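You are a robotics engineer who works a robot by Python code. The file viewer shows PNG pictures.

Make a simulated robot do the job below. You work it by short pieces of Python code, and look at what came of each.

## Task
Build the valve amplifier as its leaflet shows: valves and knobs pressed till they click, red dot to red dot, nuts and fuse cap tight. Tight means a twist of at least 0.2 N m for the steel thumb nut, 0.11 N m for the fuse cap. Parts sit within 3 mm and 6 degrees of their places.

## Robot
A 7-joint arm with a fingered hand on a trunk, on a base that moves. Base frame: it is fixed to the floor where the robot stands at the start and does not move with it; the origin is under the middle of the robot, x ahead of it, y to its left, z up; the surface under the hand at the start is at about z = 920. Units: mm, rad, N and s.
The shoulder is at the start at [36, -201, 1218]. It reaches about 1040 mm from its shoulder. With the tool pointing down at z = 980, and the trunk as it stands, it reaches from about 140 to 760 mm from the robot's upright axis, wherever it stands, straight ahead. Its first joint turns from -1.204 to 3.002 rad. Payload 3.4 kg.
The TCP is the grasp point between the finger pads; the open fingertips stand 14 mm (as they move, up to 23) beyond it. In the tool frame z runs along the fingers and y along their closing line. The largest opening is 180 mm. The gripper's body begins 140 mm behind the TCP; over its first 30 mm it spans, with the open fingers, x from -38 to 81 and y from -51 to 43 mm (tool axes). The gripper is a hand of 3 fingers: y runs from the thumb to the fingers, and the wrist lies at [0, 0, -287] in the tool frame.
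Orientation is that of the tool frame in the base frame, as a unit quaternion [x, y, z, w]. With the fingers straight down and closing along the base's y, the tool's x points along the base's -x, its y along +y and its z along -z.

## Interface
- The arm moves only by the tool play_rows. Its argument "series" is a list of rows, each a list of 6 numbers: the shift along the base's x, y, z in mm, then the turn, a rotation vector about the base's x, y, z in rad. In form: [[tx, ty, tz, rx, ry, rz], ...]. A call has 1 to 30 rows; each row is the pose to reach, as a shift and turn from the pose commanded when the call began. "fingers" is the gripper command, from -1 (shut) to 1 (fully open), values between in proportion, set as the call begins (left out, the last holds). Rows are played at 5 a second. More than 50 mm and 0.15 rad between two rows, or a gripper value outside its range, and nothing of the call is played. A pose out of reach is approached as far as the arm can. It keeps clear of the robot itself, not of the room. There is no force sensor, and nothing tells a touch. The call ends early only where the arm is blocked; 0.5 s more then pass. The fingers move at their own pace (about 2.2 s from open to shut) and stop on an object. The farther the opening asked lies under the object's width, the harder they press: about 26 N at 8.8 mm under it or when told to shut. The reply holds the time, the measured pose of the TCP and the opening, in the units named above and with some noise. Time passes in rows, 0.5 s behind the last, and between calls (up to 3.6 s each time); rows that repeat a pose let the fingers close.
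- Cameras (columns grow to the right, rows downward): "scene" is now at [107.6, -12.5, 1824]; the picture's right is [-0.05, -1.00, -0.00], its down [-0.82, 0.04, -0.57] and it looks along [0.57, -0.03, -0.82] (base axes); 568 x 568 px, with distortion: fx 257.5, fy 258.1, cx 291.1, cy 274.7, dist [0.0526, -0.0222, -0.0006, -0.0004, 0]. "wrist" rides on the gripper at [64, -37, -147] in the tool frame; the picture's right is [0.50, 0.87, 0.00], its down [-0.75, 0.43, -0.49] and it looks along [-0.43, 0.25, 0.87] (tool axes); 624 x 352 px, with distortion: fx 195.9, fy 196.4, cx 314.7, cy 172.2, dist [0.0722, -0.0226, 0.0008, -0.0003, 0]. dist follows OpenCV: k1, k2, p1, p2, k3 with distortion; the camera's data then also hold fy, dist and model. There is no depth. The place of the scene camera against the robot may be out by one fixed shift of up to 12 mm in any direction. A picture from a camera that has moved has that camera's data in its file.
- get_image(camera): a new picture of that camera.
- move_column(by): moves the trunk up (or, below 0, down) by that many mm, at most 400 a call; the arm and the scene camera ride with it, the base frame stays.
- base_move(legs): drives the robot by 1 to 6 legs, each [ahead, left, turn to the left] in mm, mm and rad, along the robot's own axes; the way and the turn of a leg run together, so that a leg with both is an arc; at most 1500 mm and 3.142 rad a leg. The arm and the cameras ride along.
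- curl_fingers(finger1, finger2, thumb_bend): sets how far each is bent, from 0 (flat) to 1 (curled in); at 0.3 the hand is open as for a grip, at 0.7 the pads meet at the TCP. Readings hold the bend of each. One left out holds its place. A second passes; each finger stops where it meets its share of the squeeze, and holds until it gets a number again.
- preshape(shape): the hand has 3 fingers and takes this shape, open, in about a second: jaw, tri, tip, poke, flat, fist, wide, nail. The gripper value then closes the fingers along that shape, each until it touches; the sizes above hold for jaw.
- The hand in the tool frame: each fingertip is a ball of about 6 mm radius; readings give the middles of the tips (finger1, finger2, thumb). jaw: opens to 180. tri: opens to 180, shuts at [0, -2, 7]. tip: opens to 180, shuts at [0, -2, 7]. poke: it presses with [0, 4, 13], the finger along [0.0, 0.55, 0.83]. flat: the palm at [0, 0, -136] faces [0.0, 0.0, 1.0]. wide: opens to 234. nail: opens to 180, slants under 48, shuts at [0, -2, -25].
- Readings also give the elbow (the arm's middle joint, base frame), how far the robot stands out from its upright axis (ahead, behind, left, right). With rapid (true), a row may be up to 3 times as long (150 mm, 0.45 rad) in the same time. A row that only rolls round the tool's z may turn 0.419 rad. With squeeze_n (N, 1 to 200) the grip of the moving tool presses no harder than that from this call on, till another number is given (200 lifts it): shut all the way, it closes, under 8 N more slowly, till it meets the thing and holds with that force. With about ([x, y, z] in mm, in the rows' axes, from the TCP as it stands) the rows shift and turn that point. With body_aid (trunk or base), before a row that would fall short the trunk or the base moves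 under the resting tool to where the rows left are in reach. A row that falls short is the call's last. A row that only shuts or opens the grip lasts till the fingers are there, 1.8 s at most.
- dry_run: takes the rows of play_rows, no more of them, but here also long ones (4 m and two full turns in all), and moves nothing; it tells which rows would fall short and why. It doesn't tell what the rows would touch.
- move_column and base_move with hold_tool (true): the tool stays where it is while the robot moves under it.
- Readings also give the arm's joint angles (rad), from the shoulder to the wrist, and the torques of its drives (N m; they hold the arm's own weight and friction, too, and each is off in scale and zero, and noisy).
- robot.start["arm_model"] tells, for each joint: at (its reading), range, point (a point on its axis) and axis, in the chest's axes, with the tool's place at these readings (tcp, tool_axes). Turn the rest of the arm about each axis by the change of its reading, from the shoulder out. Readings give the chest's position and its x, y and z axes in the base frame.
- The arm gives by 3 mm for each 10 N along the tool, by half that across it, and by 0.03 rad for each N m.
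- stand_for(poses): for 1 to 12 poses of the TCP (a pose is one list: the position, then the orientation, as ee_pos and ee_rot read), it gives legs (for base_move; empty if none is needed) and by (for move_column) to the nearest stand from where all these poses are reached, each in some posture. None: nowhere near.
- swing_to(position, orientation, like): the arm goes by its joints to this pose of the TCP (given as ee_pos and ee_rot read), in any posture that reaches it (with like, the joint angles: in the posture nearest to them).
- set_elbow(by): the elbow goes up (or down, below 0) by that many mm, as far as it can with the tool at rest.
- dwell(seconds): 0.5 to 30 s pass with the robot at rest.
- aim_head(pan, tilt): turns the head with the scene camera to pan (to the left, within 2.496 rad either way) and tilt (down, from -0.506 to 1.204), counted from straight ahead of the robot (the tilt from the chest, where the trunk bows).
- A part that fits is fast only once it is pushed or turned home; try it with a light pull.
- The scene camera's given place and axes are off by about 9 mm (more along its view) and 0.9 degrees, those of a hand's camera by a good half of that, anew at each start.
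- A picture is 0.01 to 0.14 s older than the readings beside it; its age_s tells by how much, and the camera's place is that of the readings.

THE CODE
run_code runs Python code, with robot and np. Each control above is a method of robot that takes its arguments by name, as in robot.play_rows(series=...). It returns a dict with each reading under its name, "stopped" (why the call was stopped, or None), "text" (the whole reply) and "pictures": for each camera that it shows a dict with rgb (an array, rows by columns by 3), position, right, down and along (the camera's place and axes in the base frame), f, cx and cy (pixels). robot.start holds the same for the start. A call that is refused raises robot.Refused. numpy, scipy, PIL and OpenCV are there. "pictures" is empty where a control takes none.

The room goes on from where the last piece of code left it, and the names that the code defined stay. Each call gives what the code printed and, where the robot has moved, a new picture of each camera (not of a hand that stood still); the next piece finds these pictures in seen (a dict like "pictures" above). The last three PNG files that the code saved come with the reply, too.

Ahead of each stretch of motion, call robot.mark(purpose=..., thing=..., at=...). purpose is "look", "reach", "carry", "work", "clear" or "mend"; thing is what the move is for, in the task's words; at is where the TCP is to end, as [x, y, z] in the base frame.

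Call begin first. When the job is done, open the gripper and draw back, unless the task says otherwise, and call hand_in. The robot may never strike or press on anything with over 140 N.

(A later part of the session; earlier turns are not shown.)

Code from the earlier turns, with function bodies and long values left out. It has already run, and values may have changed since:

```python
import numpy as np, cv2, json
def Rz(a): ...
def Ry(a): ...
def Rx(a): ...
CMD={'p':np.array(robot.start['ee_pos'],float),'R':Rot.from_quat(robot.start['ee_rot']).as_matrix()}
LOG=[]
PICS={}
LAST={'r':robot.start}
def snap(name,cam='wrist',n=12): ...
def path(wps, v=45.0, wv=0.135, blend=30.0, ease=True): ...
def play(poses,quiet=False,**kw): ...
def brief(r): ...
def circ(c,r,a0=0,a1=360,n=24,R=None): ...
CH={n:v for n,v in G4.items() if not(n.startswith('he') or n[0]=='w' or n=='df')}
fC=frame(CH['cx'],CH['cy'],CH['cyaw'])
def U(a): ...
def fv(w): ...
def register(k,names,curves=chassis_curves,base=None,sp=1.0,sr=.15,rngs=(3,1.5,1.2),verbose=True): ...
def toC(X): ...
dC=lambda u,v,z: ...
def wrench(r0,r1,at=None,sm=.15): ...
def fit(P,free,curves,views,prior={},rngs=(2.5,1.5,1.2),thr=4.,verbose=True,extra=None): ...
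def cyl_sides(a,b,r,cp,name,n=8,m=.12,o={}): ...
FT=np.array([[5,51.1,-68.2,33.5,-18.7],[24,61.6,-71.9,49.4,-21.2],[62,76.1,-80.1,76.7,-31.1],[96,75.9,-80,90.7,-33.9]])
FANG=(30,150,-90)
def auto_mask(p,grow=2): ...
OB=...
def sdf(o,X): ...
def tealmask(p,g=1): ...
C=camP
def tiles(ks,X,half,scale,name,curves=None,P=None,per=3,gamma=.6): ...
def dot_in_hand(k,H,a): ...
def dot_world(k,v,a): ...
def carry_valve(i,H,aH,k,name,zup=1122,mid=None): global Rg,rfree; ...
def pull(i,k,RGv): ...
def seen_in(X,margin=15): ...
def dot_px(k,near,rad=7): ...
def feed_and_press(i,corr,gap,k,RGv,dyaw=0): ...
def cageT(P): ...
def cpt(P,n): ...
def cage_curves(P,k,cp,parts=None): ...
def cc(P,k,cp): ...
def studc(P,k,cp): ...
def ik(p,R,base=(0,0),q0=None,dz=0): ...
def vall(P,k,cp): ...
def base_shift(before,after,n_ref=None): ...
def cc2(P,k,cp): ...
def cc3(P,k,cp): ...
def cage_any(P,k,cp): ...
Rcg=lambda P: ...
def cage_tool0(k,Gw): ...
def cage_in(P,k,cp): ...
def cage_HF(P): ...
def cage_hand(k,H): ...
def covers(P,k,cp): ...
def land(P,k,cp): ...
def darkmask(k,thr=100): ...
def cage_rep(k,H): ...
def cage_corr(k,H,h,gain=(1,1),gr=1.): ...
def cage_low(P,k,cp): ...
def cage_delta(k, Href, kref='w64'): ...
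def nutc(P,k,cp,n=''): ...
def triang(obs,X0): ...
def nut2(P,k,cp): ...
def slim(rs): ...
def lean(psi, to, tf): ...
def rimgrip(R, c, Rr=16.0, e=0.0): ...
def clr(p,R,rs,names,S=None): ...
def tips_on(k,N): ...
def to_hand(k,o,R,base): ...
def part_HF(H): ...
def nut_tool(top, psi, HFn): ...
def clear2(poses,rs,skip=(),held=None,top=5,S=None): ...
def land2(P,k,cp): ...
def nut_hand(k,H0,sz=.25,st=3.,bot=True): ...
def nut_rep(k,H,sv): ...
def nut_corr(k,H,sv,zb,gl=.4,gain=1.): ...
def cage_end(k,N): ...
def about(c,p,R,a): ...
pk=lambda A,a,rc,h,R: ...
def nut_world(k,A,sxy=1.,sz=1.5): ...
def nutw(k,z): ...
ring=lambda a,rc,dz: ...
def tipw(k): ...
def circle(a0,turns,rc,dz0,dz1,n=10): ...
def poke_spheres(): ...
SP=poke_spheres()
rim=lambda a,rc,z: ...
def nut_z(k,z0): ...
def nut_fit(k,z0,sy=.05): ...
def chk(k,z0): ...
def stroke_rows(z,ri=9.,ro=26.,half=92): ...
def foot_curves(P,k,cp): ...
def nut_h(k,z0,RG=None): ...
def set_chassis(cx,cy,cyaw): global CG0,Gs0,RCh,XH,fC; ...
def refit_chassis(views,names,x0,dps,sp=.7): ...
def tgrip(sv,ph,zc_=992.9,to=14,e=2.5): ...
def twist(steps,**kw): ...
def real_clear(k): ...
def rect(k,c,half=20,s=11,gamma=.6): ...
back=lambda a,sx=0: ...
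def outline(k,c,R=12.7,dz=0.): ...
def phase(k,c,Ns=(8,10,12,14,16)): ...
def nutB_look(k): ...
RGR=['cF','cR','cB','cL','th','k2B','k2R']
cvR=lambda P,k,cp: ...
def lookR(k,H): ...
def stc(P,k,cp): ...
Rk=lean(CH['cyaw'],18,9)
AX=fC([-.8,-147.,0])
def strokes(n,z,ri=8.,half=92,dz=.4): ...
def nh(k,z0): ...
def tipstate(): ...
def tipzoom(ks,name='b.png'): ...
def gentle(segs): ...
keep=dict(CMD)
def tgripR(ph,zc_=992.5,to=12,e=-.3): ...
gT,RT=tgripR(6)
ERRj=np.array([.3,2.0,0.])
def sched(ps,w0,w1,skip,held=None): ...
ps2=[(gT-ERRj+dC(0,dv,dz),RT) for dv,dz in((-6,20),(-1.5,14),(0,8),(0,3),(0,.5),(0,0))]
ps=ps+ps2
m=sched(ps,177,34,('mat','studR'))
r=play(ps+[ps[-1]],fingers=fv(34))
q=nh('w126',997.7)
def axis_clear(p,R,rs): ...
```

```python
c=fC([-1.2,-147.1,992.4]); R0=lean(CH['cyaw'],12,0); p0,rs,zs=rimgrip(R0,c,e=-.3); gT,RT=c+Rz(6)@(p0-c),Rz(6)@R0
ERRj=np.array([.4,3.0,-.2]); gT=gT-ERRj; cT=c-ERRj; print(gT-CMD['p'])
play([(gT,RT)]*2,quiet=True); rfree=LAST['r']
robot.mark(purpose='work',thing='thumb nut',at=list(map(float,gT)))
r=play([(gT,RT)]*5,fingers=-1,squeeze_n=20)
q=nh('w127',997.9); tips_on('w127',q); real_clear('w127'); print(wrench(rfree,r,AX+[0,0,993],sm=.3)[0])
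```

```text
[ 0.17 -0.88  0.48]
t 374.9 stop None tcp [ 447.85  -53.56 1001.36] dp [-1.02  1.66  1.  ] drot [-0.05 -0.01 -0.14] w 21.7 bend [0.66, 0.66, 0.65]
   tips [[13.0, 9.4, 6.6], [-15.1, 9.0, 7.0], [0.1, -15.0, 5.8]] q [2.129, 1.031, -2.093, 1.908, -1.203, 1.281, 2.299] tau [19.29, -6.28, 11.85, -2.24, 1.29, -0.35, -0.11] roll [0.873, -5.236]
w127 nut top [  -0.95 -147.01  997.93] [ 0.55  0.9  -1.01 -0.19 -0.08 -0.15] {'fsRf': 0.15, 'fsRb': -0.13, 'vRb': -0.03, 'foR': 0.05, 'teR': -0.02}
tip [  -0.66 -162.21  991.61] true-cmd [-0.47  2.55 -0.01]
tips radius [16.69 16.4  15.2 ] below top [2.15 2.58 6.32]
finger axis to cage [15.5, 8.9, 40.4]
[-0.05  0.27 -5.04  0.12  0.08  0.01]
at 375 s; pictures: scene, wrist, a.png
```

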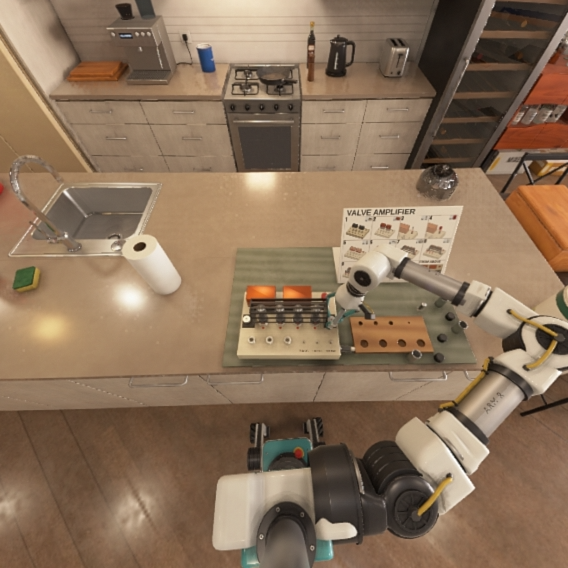

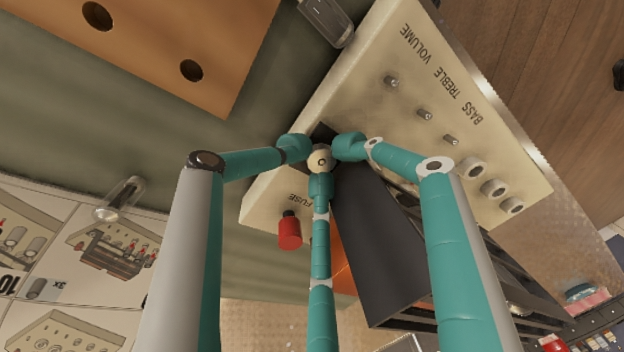

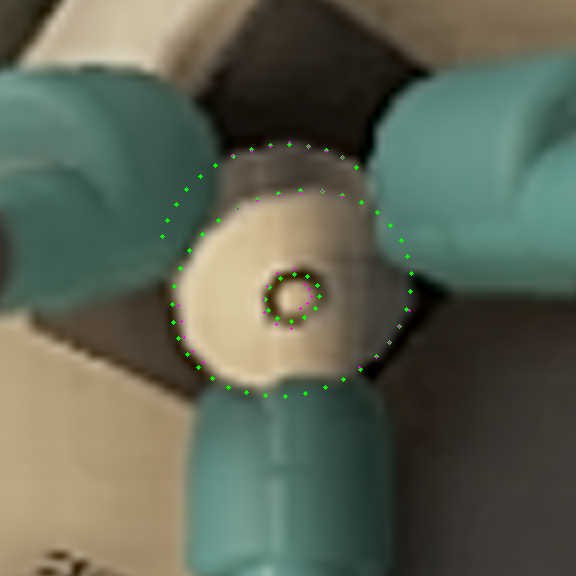

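```python
gT=gT-[0,0,2.2]; cT=cT-[0,0,2.2]
r=play([(gT,RT)]*2,quiet=True)
r=twist([(0,0),(-3,0),(-6,0),(-9,0),(-9,0)],fingers=-1,squeeze_n=26)
print([l['joint torques'][6] for l in LOG[-8:]])
```

```text
ang (-9, 0) tau7 0.04 lag [-2.78 -9.31  0.38] r [15.74 16.41 15.  ] z [6.7 7.3 5.8] F [2.53 0.09 0.33 0.05 0.08 0.14] dp [-0.9   1.41  1.74]
[-0.06, -0.12, 0.01, -0.05, -0.1, -0.11, -0.07, 0.04]
at 377 s; pictures: scene, wrist
```

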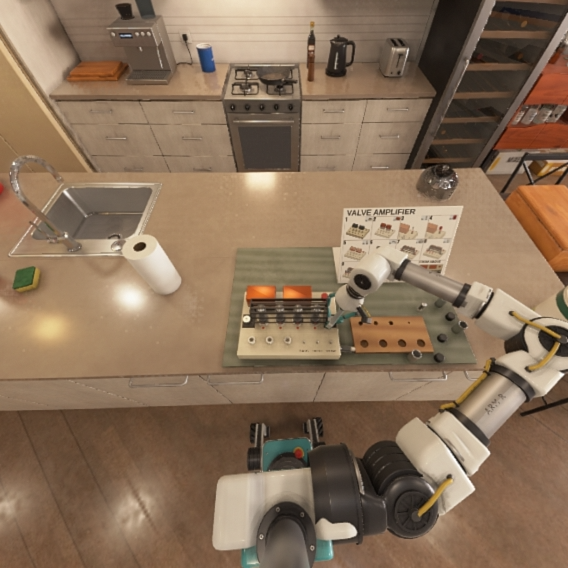

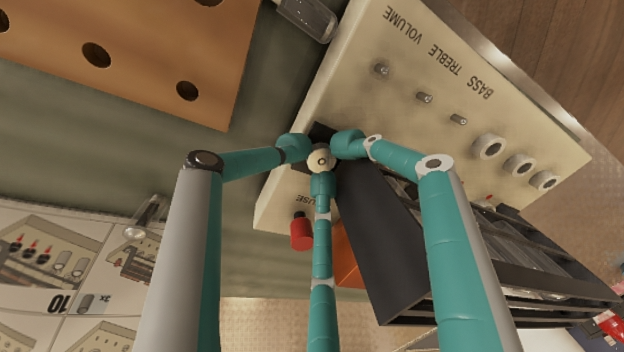

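```python
r=twist([(-12,0),(-15,0),(-17,0),(-19,0),(-19,0)])
q=nh('w128',997.9); tips_on('w128',q); real_clear('w128')
rr=[robot.get_image(camera='wrist') for i in range(2)]; print(rr[0].keys())
```

```text
ang (-19, 0) tau7 0.16 lag [-2.78 -9.31  0.38] r [15.74 16.41 15.  ] z [6.7 7.3 5.8] F [2.36 1.37 0.92 0.12 0.06 0.26] dp [-1.1   1.26  1.64]
w128 nut top [  -0.3  -146.97  997.09] [ 0.93  1.4  -1.43  0.05 -0.19 -0.07] {'fsRf': 0.2, 'fsRb': -0.17, 'vRb': -0.05, 'foR': 0.67, 'teR': 0.03}
tip [  -4.28 -160.6   989.91] true-cmd [0.76 3.71 0.53]
tips radius [16.61 16.26 14.2 ] below top [3.48 3.37 7.18]
finger axis to cage [5.9, 16.4, 38.8]
dict_keys(['stopped', 'text', 'taken', 'pictures'])
at 378 s; pictures: scene, wrist, a.png
```

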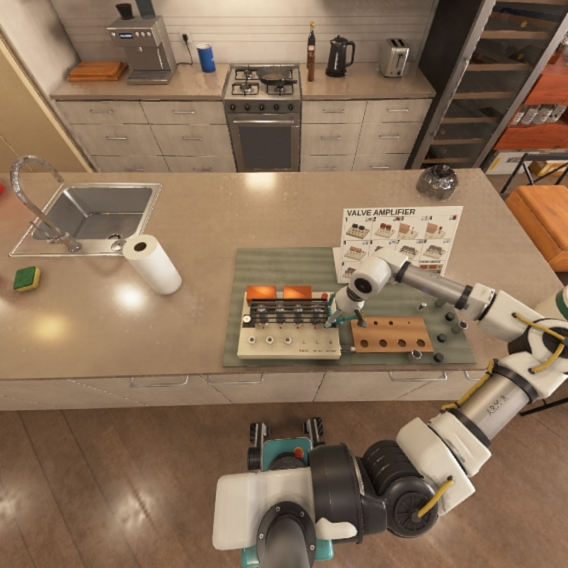

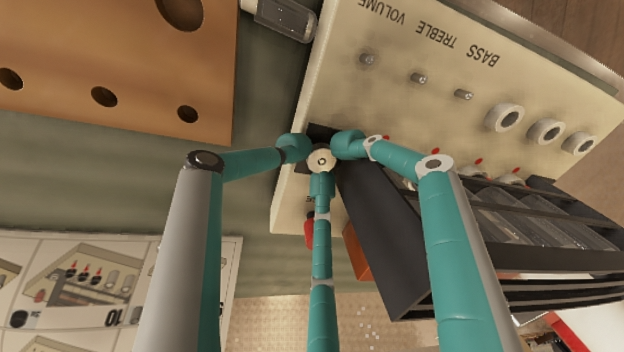

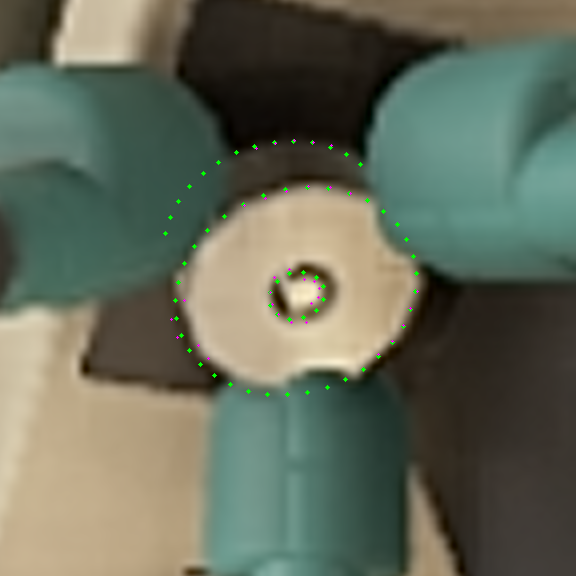

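```python
rows_=[]
for a,b in zip(LOG[:-1],LOG[1:]):
    dq=b['joint angles'][6]-a['joint angles'][6]; rows_.append((b['t'],dq,b['joint torques'][6],b['width'],b['joint angles'][6]))
rows_=np.array(rows_)
for nm,m in (('CW',rows_[:,1]>.03),('CCW',rows_[:,1]<-.03),('still',abs(rows_[:,1])<=.03)):
    v=rows_[m,2]; print(nm,len(v),np.median(v),np.percentile(v,[16,84]))
print(rows_[rows_[:,1]>.03][:,[0,1,2,3]].round(2).tolist())
for k in ['w124','w125','w126','w127','w128']:
    try: print(k,phase(k,fC([-1.1,-147.1,997.8]),Ns=(12,)))
    except Exception as e: print(k,e)
```

```text
CW 40 -0.04 [-0.09  0.04]
CCW 28 -0.06 [-0.11 -0.04]
still 119 -0.07 [-0.11 -0.02]
[[26.7, 2.19, -0.08, 52.3], [44.0, 0.62, -0.11, 51.2], [73.4, 0.52, -0.08, 19.9], [78.2, 1.06, -0.04, 20.5], [80.7, 1.64, -0.03, 21.4], [87.3, 1.98, 0.0, 22.3], [88.6, 0.63, -0.04, 22.2], [95.8, 1.99, -0.03, 20.8], [98.1, 2.09, -0.03, 20.5], [99.4, 0.63, -0.03, 20.3], [106.8, 2.06, -0.03, 20.0], [108.9, 2.1, -0.05, 20.6], [109.9, 0.56, -0.06, 20.7], [117.8, 2.06, -0.05, 20.0], [119.9, 2.08, 0.11, 19.6], [120.9, 0.18, 0.17, 19.4], [150.4, 3.19, -0.1, 27.7], [167.3, 0.64, -0.04, 27.7], [181.4, 0.35, -0.08, 27.0], [182.9, 0.03, -0.07, 27.1], [201.8, 0.2, -0.06, 58.0], [224.9, 2.02, -0.07, 22.8], [229.9, 0.18, -0.03, 22.9], [235.0, 0.18, -0.11, 0.0], [294.2, 0.1, 0.05, 21.9], [295.0, 0.07, 0.1, 22.2], [296.5, 0.05, 0.02, 22.4], [300.6, 0.16, 0.01, 24.8], [301.4, 0.06, 0.2, 24.9], [310.8, 0.98, -0.04, 36.2], [313.3, 0.03, -0.16, 35.6], [319.3, 1.3, -0.09, 20.5], [320.4, 0.05, -0.1, 19.8], [327.2, 0.23, -0.01, 20.0], [332.9, 0.08, -0.01, 0.0], [359.2, 0.03, -0.15, 0.0], [365.0, 0.03, -0.06, 0.0], [371.9, 0.04, -0.05, 32.9], [376.9, 0.17, 0.04, 22.1], [378.4, 0.19, 0.16, 22.0]]
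w124 (np.int64(104), [(12, 0.15, 28.7)])
w125 (np.int64(120), [(12, 0.14, 29.4)])
w126 (np.int64(120), [(12, 0.06, 28.0)])
w127 (np.int64(57), [(12, 0.15, 27.1)])
w128 (np.int64(50), [(12, 0.15, 14.4)])
at 378 s; pictures: none, as the robot has not moved
```

```python
def pose_t(a,dz=0): 
    p,R=about(cT,gT,RT,a); return p+[0,0,dz],R
r=play([pose_t(-17,.5),pose_t(-14,1),pose_t(-9,1.2),pose_t(-3,1.2),pose_t(0,1.2)],fingers=fv(31),squeeze_n=20); rfree=LAST['r']
r=play([pose_t(0,1.0)]*3+[pose_t(0,.3)],fingers=-1,squeeze_n=20)
q=nh('w129',997.9); tips_on('w129',q); real_clear('w129'); print(wrench(rfree,r,AX+[0,0,993],sm=.3)[0]); print(phase('w129',fC([-1.1,-147.1,997.8]),Ns=(12,)))
```

```text
t 380.4 stop None tcp [ 448.16  -53.29 1000.36] dp [-0.72  1.92  1.  ] drot [ 0.15  0.12 -0.24] w 31.0 bend [0.63, 0.63, 0.63]
   tips [[18.9, 10.2, 7.1], [-19.4, 11.3, 6.9], [0.1, -23.0, 7.2]] q [2.119, 1.033, -2.086, 1.906, -1.203, 1.281, 2.297] tau [17.19, -6.43, 9.84, -1.22, 0.87, -0.3, -0.07] roll [0.873, -5.236]
t 381.7 stop None tcp [449.58 -55.37 999.67] dp [ 0.7  -0.16  1.22] drot [-0.3   0.17 -0.36] w 23.5 bend [0.66, 0.66, 0.65]
   tips [[14.5, 7.6, 7.1], [-14.4, 8.6, 6.6], [-0.5, -16.8, 6.1]] q [2.119, 1.03, -2.087, 1.906, -1.208, 1.281, 2.3] tau [17.01, -7.27, 10.84, -1.29, 1.37, -1.05, -0.06] roll [0.873, -5.236]
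w129 nut top [  -0.9  -147.    998.28] [-1.1   2.44 -0.5  -0.04 -0.11 -0.07] {'fsRf': 0.1, 'fsRb': 0.03, 'vRb': -0.05, 'foR': 0.09, 'teR': -0.04}
tip [   0.15 -164.12  989.8 ] true-cmd [-0.39  2.29  0.71]
tips radius [17.1  15.42 17.15] below top [4.51 3.86 8.48]
finger axis to cage [17.6, 9.4, 42.3]
[-1.04 -2.85 -0.32 -0.02 -0.09  0.01]
(np.int64(65), [(12, 0.13, 18.1)])
at 382 s; pictures: scene, wrist, a.png
```

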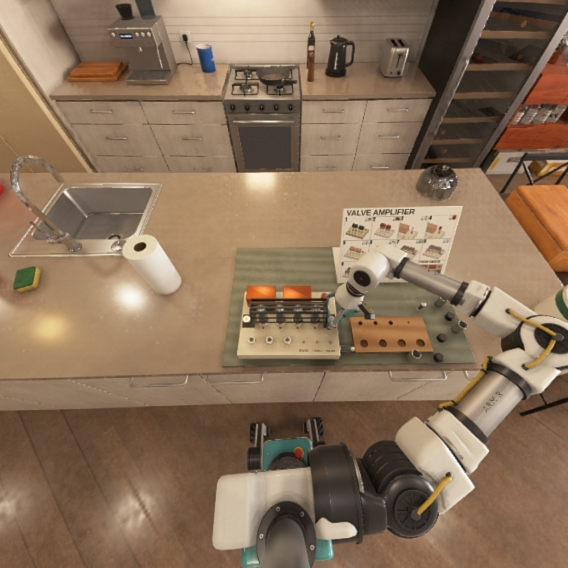

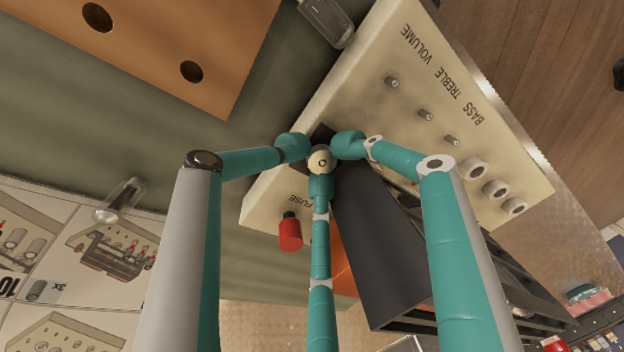

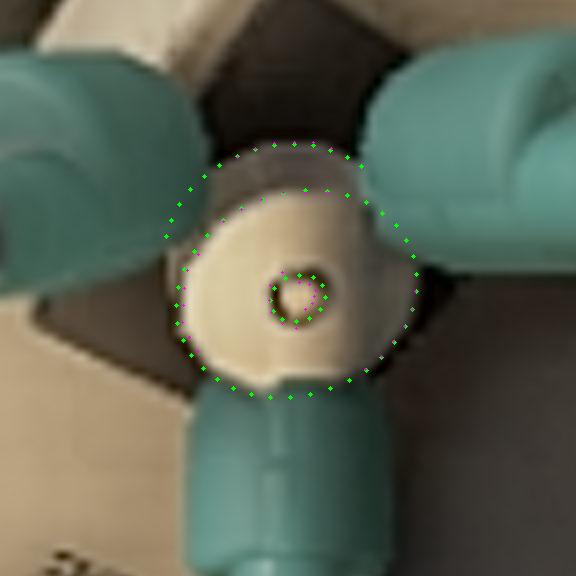

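```python
gT=gT+[0,0,.3]; cT=cT+[0,0,.3]
r=twist([(0,0),(-3,0),(-6,0),(-9,0),(-11,0),(-11,0)],fingers=-1,squeeze_n=26)
if r['joint torques'][6]<.25: r=twist([(-14,0),(-17,0),(-17,0)])
q=nh('w130',997.9); tips_on('w130',q); real_clear('w130'); print(phase('w130',fC([-1.1,-147.1,997.8]),Ns=(12,)))
```

```text
ang (-11, 0) tau7 0.08 lag [-10.56  -7.78   2.14] r [14.42 16.32 13.41] z [6.3 6.3 5. ] F [-1.58 -0.29 -0.08 -0.06 -0.18  0.12] dp [-0.46  0.4   0.34]
ang (-17, 0) tau7 0.13 lag [-7.15 -8.39  2.14] r [15.19 16.59 13.41] z [6.1 6.4 5. ] F [-3.5   0.69  0.7  -0.09 -0.12  0.18] dp [-0.94 -0.12  0.54]
w130 nut top [  -0.57 -146.98  997.77] [ 1.3   0.59 -0.52 -0.13 -0.08 -0.21] {'fsRf': 0.05, 'fsRb': -0.03, 'vRb': -0.11, 'foR': 0.34, 'teR': -0.04}
tip [  -5.22 -160.84  991.11] true-cmd [-0.75  2.3   0.25]
tips radius [16.21 14.59 14.62] below top [3.89 3.22 6.65]
finger axis to cage [10.3, 16.8, 39.0]
(np.int64(53), [(12, 0.15, 10.4)])
at 384 s; pictures: scene, wrist, a.png
```

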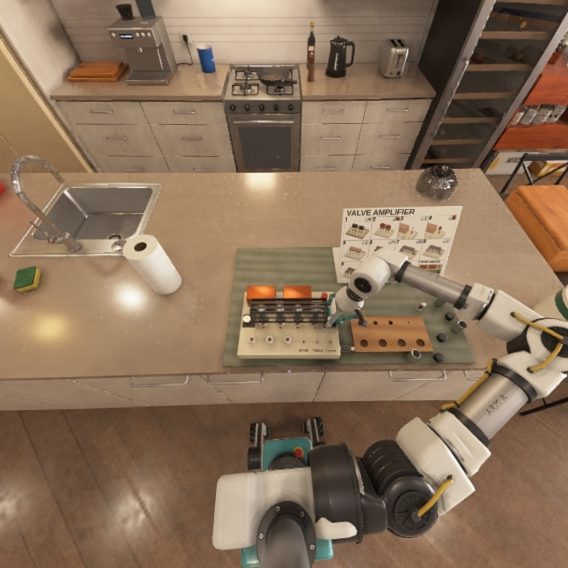

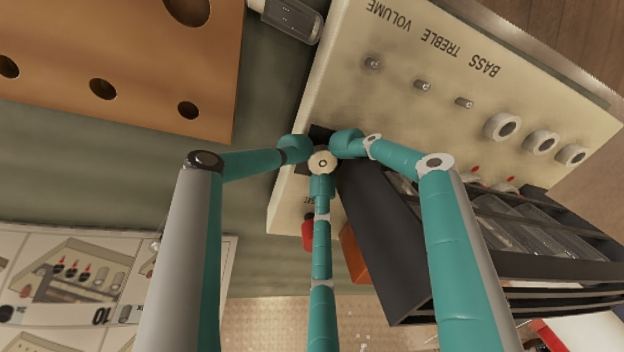

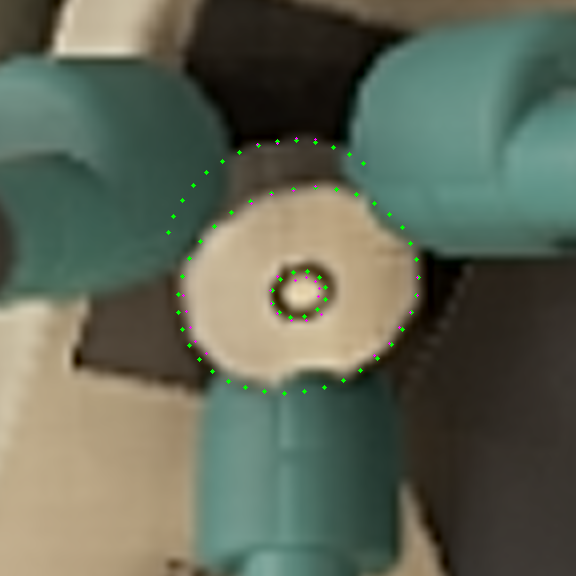

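```python
r=twist([(-20,0),(-23,0),(-25,0),(-25,0)])
q=nh('w131',997.9); tips_on('w131',q); real_clear('w131'); print(phase('w131',fC([-1.1,-147.1,997.8]),Ns=(12,)), r["joints allow a turn about the tool's z of"])
```

```text
ang (-25, 0) tau7 0.42 lag [-7.15 -5.42  2.14] r [15.19 16.57 13.41] z [6.1 6.1 5. ] F [-3.16  0.26 -0.79 -0.04 -0.07  0.48] dp [-2.98  1.32  0.44]
w131 nut top [  -0.34 -146.97  997.11] [ 0.65  1.75 -1.64  0.03 -0.25  0.1 ] {'fsRf': 0.07, 'fsRb': -0.22, 'vRb': -0.06, 'foR': 0.58, 'teR': 0.15}
tip [  -6.91 -159.49  990.02] true-cmd [-0.68  3.12 -0.8 ]
tips radius [16.65 14.61 14.15] below top [4.24 3.44 7.09]
finger axis to cage [5.3, 20.5, 37.7]
(np.int64(51), [(12, 0.12, 1.5)]) [0.349, -5.76]
at 386 s; pictures: scene, wrist, a.png
```

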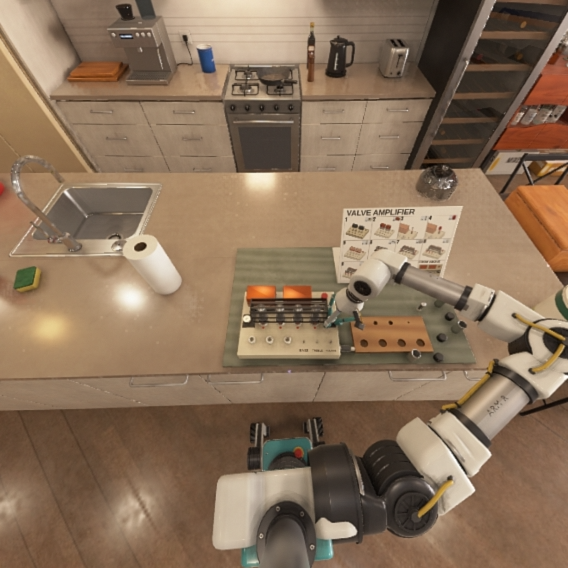

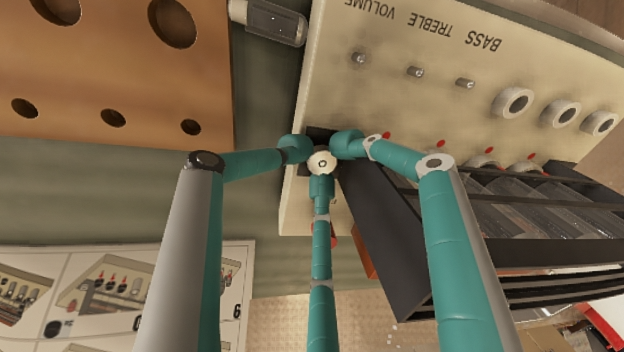

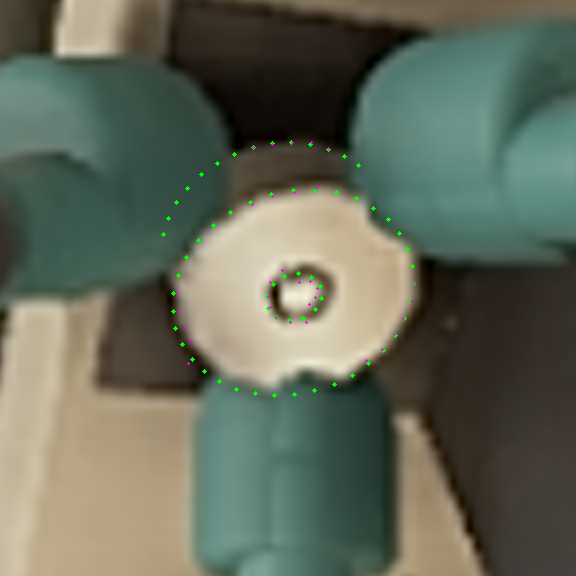

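```python
register('w125',RGR+['fs','fo','vR','te'],curves=cvR,sp=1.5,sr=.15,rngs=(3,2,1.2))
tiles(['w110','w116','w125','w128','w130','w131'],np.array([[352,-95,945.]]),50,5,'a.png',gamma=.7)
tiles(['w110','w117','w125','w126','w128','w131'],np.array([[590,-186,955.]]),36,7,'b.png',gamma=.7)
tiles(['w105','w106','w109'],np.array([[493.5,-399.8,955.]]),50,5,'c.png',gamma=.7)
```

```text
n 117 mad px 0.58 w125_0=0.57(0.14) w125_1=1.88(0.15) w125_2=-1.75(0.15) w125_3=0.08(0.06) w125_4=-0.68(0.06) w125_5=0.04(0.03)
at 386 s; pictures: a.png, b.png, c.png
```

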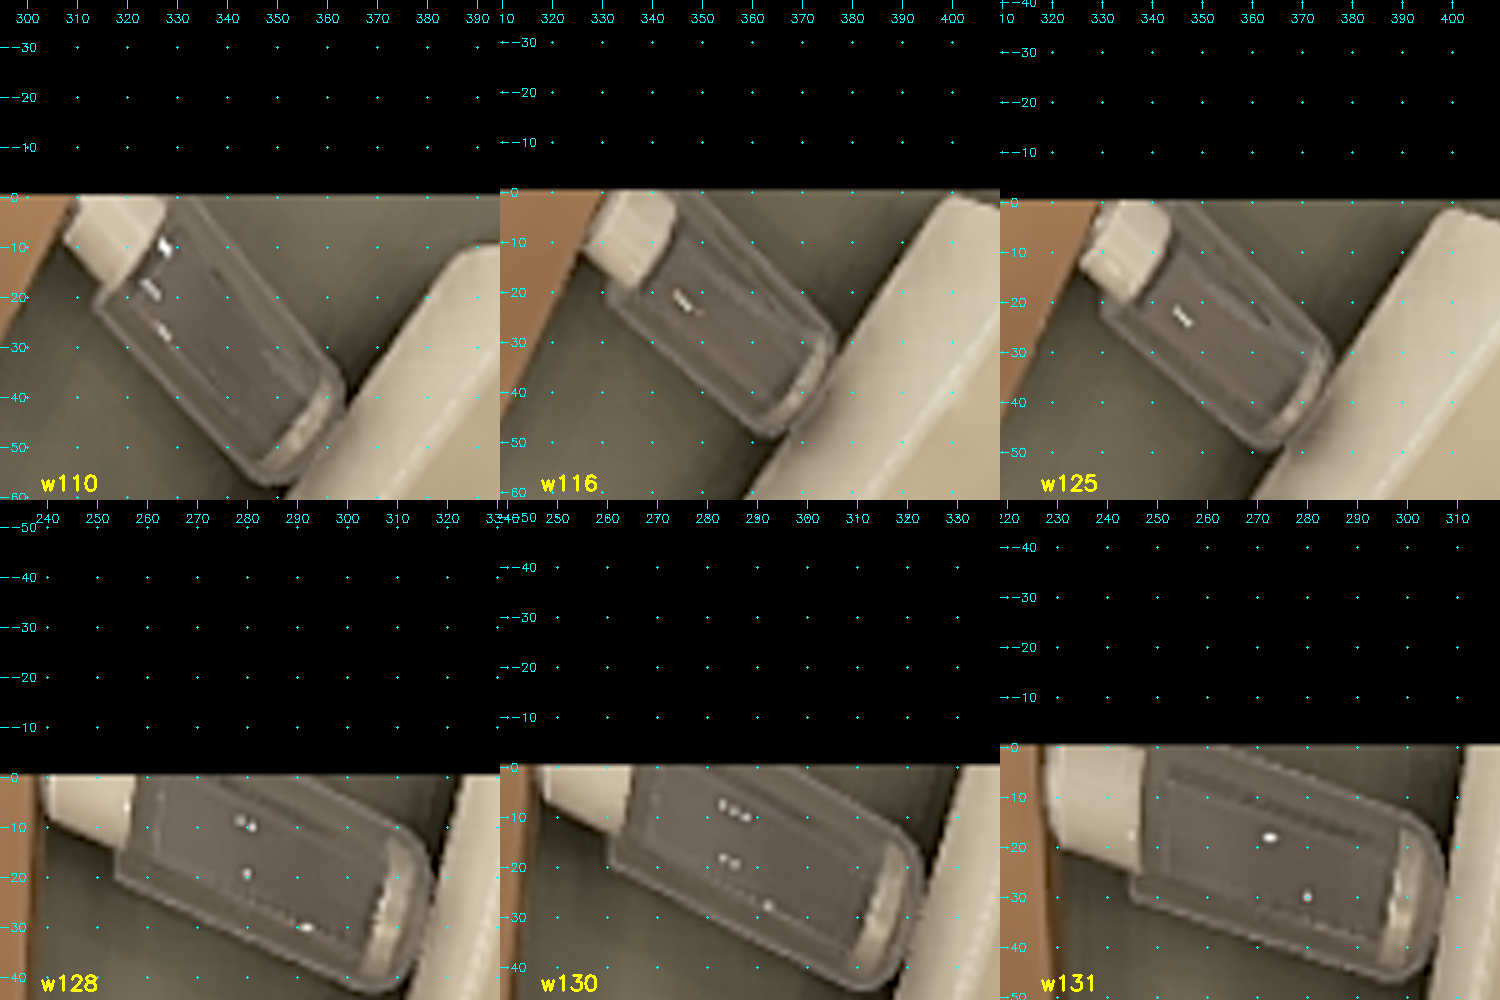

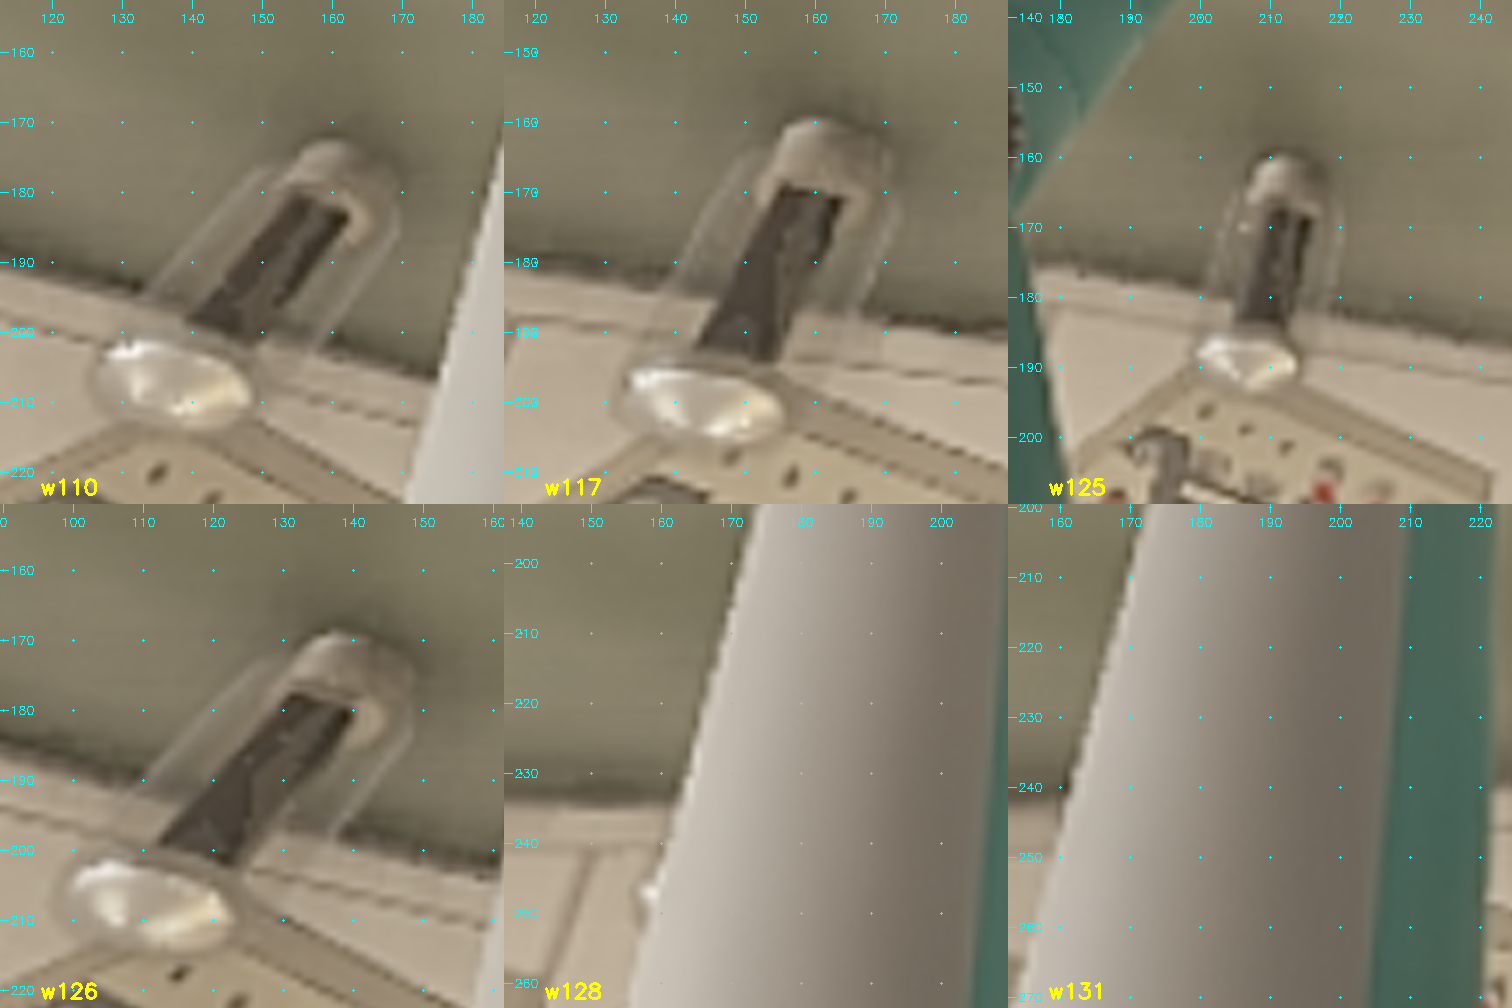

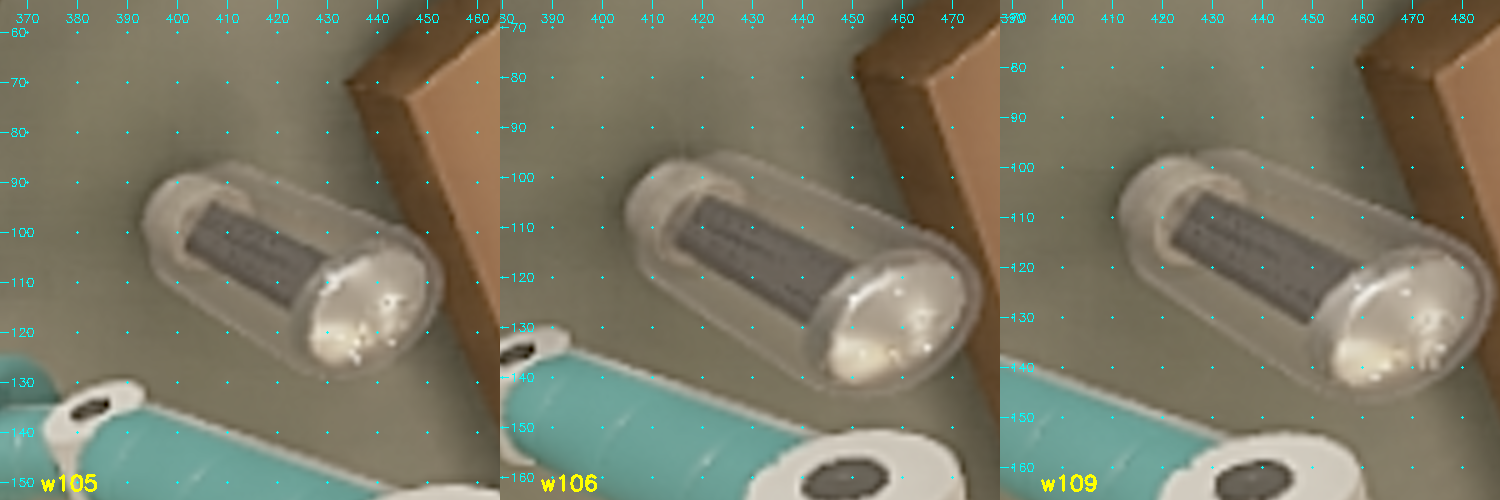

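```python
tiles(['w70','w71','w72','w73','w105','w106'],np.array([[352,-100,945.]]),45,5.5,'a.png',gamma=.7)
tiles(['s0','s95','s110','s125'],np.array([[352,-100,945.]]),20,10,'b.png',gamma=.7,per=4)
for k in ['w70','w71','w72','w73','w105','w106','w110','w125','w131']: print(k,C(k)['position'],PICS[k].get('dp'))
```

```text
w70 [ 449.6  -237.2  1290.83] [-1.13 -0.19 -0.05  0.15  0.04  0.05]
w71 [ 253.99 -140.86 1100.02] [-0.89 -0.49  0.75  0.    0.05  0.04]
w72 [ 255.58 -141.85 1079.41] [ 0.17  0.73 -0.27 -0.4  -0.04 -0.09]
w73 [ 254.44 -142.11 1079.68] [ 0.33  0.36 -1.3  -0.25 -0.03 -0.06]
w105 [ 532.52 -512.77 1102.22] [-1.4   0.01 -1.21  0.07 -0.09  0.05]
w106 [ 531.49 -514.66 1083.2 ] [-0.83 -0.01 -0.07  0.11 -0.12 -0.11]
w110 [ 393.12 -137.98 1148.12] [-0.53  0.51 -1.91  0.17 -0.47 -0.03]
w125 [ 355.79 -182.36 1161.08] [ 0.57  1.88 -1.75  0.08 -0.68  0.04]
w131 [ 363.6   -92.16 1131.5 ] [ 0.65  1.75 -1.64  0.03 -0.25  0.1 ]
at 386 s; pictures: a.png, b.png
```

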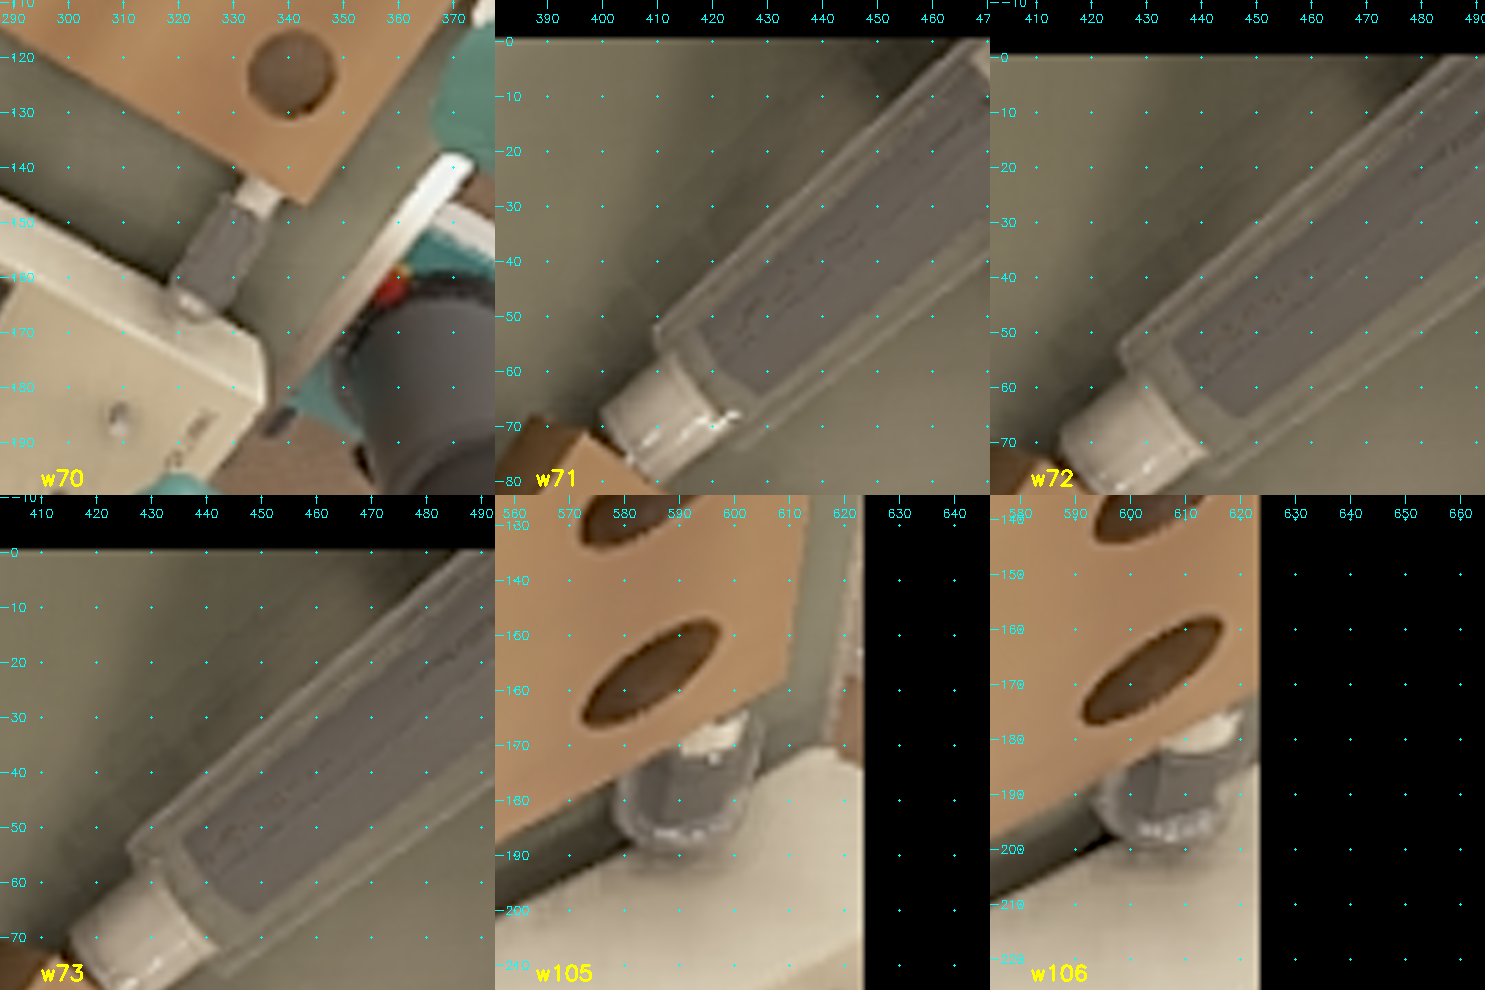

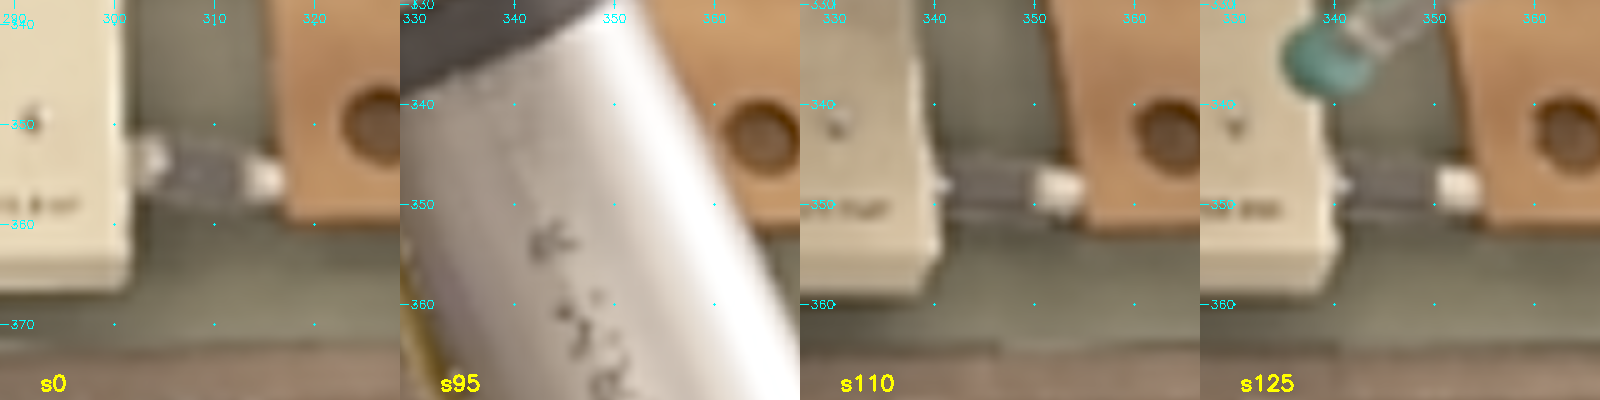

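```python
def sv_R(P,n=''):
    if n+'az' in P: return Rz(P[n+'az'])@Ry(90-P[n+'el'])
    return Ry(P.get(n+'ry',0))@Rx(P.get(n+'rx',0))
def dome_sil(c,R,rg,hd,cp,n=15,span=80):
    # silhouette of the upper half ellipsoid (radius rg, height hd) about c
    S=np.diag([rg,rg,hd]); v=np.linalg.inv(S)@R.T@(cp-c); D=np.linalg.norm(v); v/=D
    e1=np.array([0,0,1.])-v*v[2]; e1/=np.linalg.norm(e1); e2=np.cross(v,e1); t=np.radians(np.linspace(-span,span,n))
    X=v/D+np.sqrt(1-1/D**2)*(np.outer(np.cos(t),e1)+np.outer(np.sin(t),e2))
    return c+(X@S)@R.T
def svc(P,k,cp,n=''):
    R=sv_R(P,n); b=np.array([P[n+'x'],P[n+'y'],P[n+'z']]); ax=R[:,2]; v=R.T@(cp-b); az=np.degrees(np.arctan2(v[1],v[0])); d={}
    d['bot']=(circ(b,P['Rs'],az-70,az+70,10,R),{'thr':2.5})
    d.update(cyl_sides(b,b+ax*P['ls'],P['Rs'],cp,'bs',5,.15,{'thr':2.5}))
    d.update(cyl_sides(b+ax*(P['ls']+1),b+ax*P['lg'],P['Rg'],cp,'gs',14,.05,{'thr':1.2,'w':.7}))
    d['dome']=(dome_sil(b+ax*P['lg'],R,P['Rg'],P['hd'],cp),{'thr':1.2,'w':.5})
    if abs(v[2])<.45*np.linalg.norm(v): d['sh']=(circ(b+ax*P['ls'],P['Rs'],az-55,az+55,8,R),{'thr':3})
    else: d['gl']=(circ(b+ax*P['ls'],P['Rg'],az-85,az-45,4,R),{'thr':1.2,'w':.5}); d['gl2']=(circ(b+ax*P['ls'],P['Rg'],az+45,az+85,4,R),{'thr':1.2,'w':.5})
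    return {n+a:x for a,x in d.items()}
SV={'Rs':6.6,'ls':11.,'Rg':10.3,'lg':48.,'hd':6.}
for k in ['w105','w106','w108','w109']: PICS[k]['mask']=tealmask(PICS[k],2)
A=fit({**SV,'x':493.5,'y':-399.8,'z':930.},['x','y','Rs','Rg','lg','hd','ls'],svc,['w105','w106','w108','w109'],{'hd':(6,2),'ls':(11,2)},rngs=(3,2,1.2))
tiles(['w105','w106','w109'],np.array([[493.5,-399.8,955.]]),45,6,'c.png',curves=svc,P=A,gamma=.7)
L={**SV,**{n:A[n] for n in SV},'x':358.,'y':-125.,'z':940.,'az':88.,'el':0.}
tiles(['w110','w116','w125','w128','w130','w131'],np.array([[356,-100,942.]]),50,5,'a.png',curves=svc,P=L,gamma=.7)
```

```text
n 264 mad px 0.22 x=492.99(0.03) y=-399.18(0.09) Rs=6.67(0.05) Rg=10.75(0.03) lg=46.48(0.38) hd=6.71(0.72) ls=10.63(0.31)
at 386 s; pictures: c.png, a.png
```

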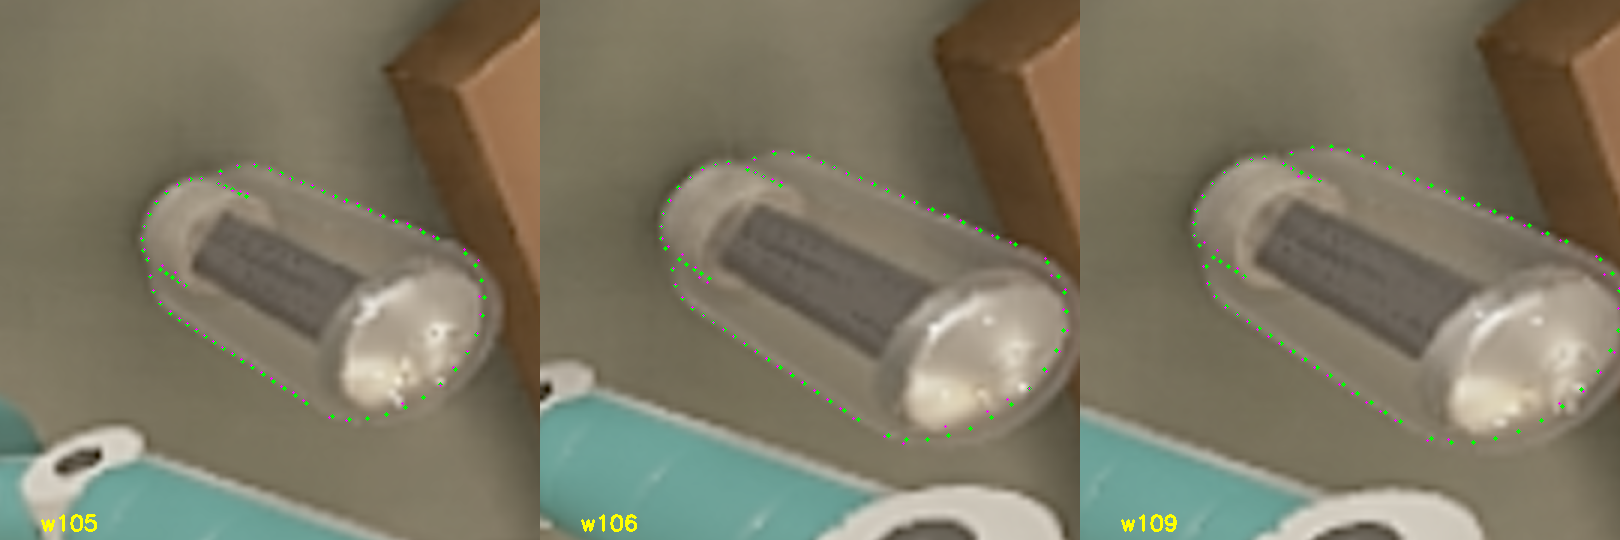

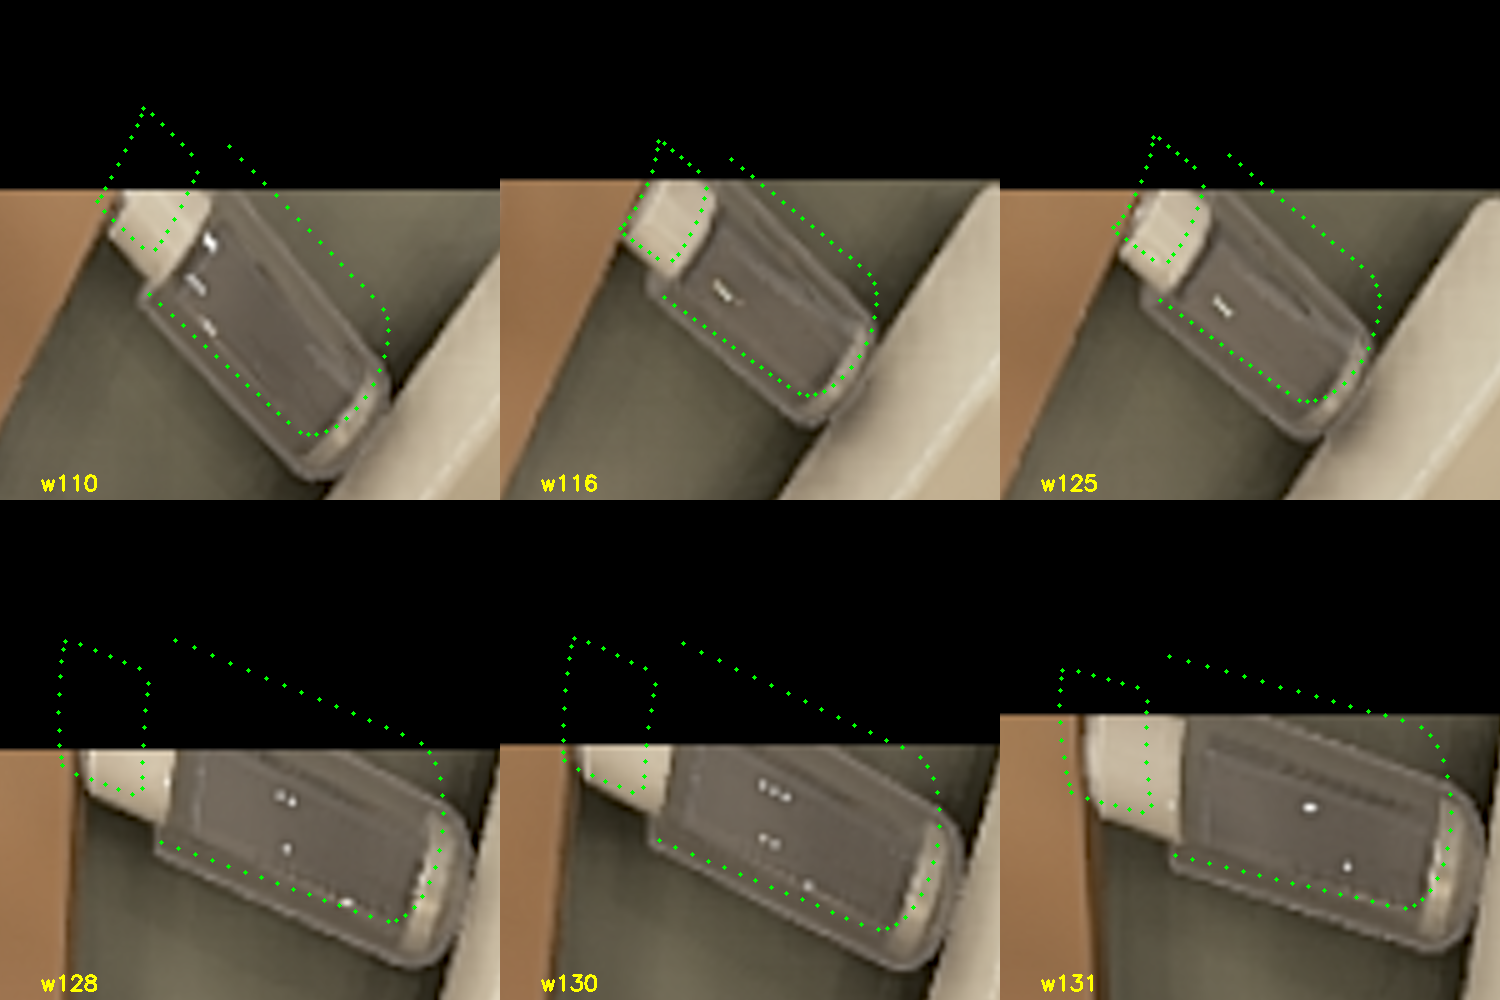

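```python
register('w116',RGR+['fs','fo','vR','te'],curves=cvR,sp=1.5,sr=.15,rngs=(3,2,1.2))
VL=['w110','w111','w113','w116','w125','w126','w127','w128','w130','w131']
L={**SV,'Rg':10.7,'Rs':6.7,'ls':12.,'lg':49.,'hd':6.5,'x':360.,'y':-122.,'z':941.,'az':85.,'el':0.}
L=fit(L,['x','y','z','az','el','Rs','Rg','ls','lg','hd'],svc,VL,{'Rg':(10.7,.2),'Rs':(6.7,.2),'hd':(6,2)},rngs=(5,3,2,1.2))
tiles(['w110','w116','w125','w128','w130','w131'],np.array([[356,-100,942.]]),50,5,'a.png',curves=svc,P=L,gamma=.7)
A=fit({**A,'lg':L['lg'],'hd':L['hd'],'ls':L['ls']},['x','y','z','Rs','Rg'],svc,['w105','w106','w108','w109'],{'z':(930,1)},rngs=(2,1.2))
tiles(['w105','w106','w109'],np.array([[493.5,-399.8,955.]]),45,6,'c.png',curves=svc,P=A,gamma=.7)
R=sv_R(L); b=np.array([L['x'],L['y'],L['z']]); tp=b+R[:,2]*(L['lg']+L['hd']); print(b,tp,toC(b),toC(tp))
fRi=lambda X: Rz(-CH['ryaw'])@(np.array(X)-[CH['rx'],CH['ry'],0]); print(fRi(b))
```

```text
n 161 mad px 0.33 w116_0=0.75(0.14) w116_1=3.38(0.13) w116_2=-3.26(0.15) w116_3=0.25(0.03) w116_4=-0.58(0.06) w116_5=0.14(0.03)
n 462 mad px 0.62 x=359.93(0.08) y=-121.44(0.08) z=938.70(0.23) az=83.96(0.14) el=1.22(0.55) Rs=6.59(0.08) Rg=10.52(0.03) ls=11.02(0.07) lg=48.19(0.30) hd=7.61(0.32)
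n 279 mad px 0.22 x=493.26(0.09) y=-399.98(0.26) z=931.11(0.29) Rs=6.63(0.05) Rg=10.68(0.04)
[ 359.93 -121.44  938.7 ] [365.8  -65.96 939.89] [ -85.46 -223.45  938.7 ] [ -83.41 -167.7   939.89]
[-90.59  94.16 938.7 ]
at 386 s; pictures: a.png, c.png
```

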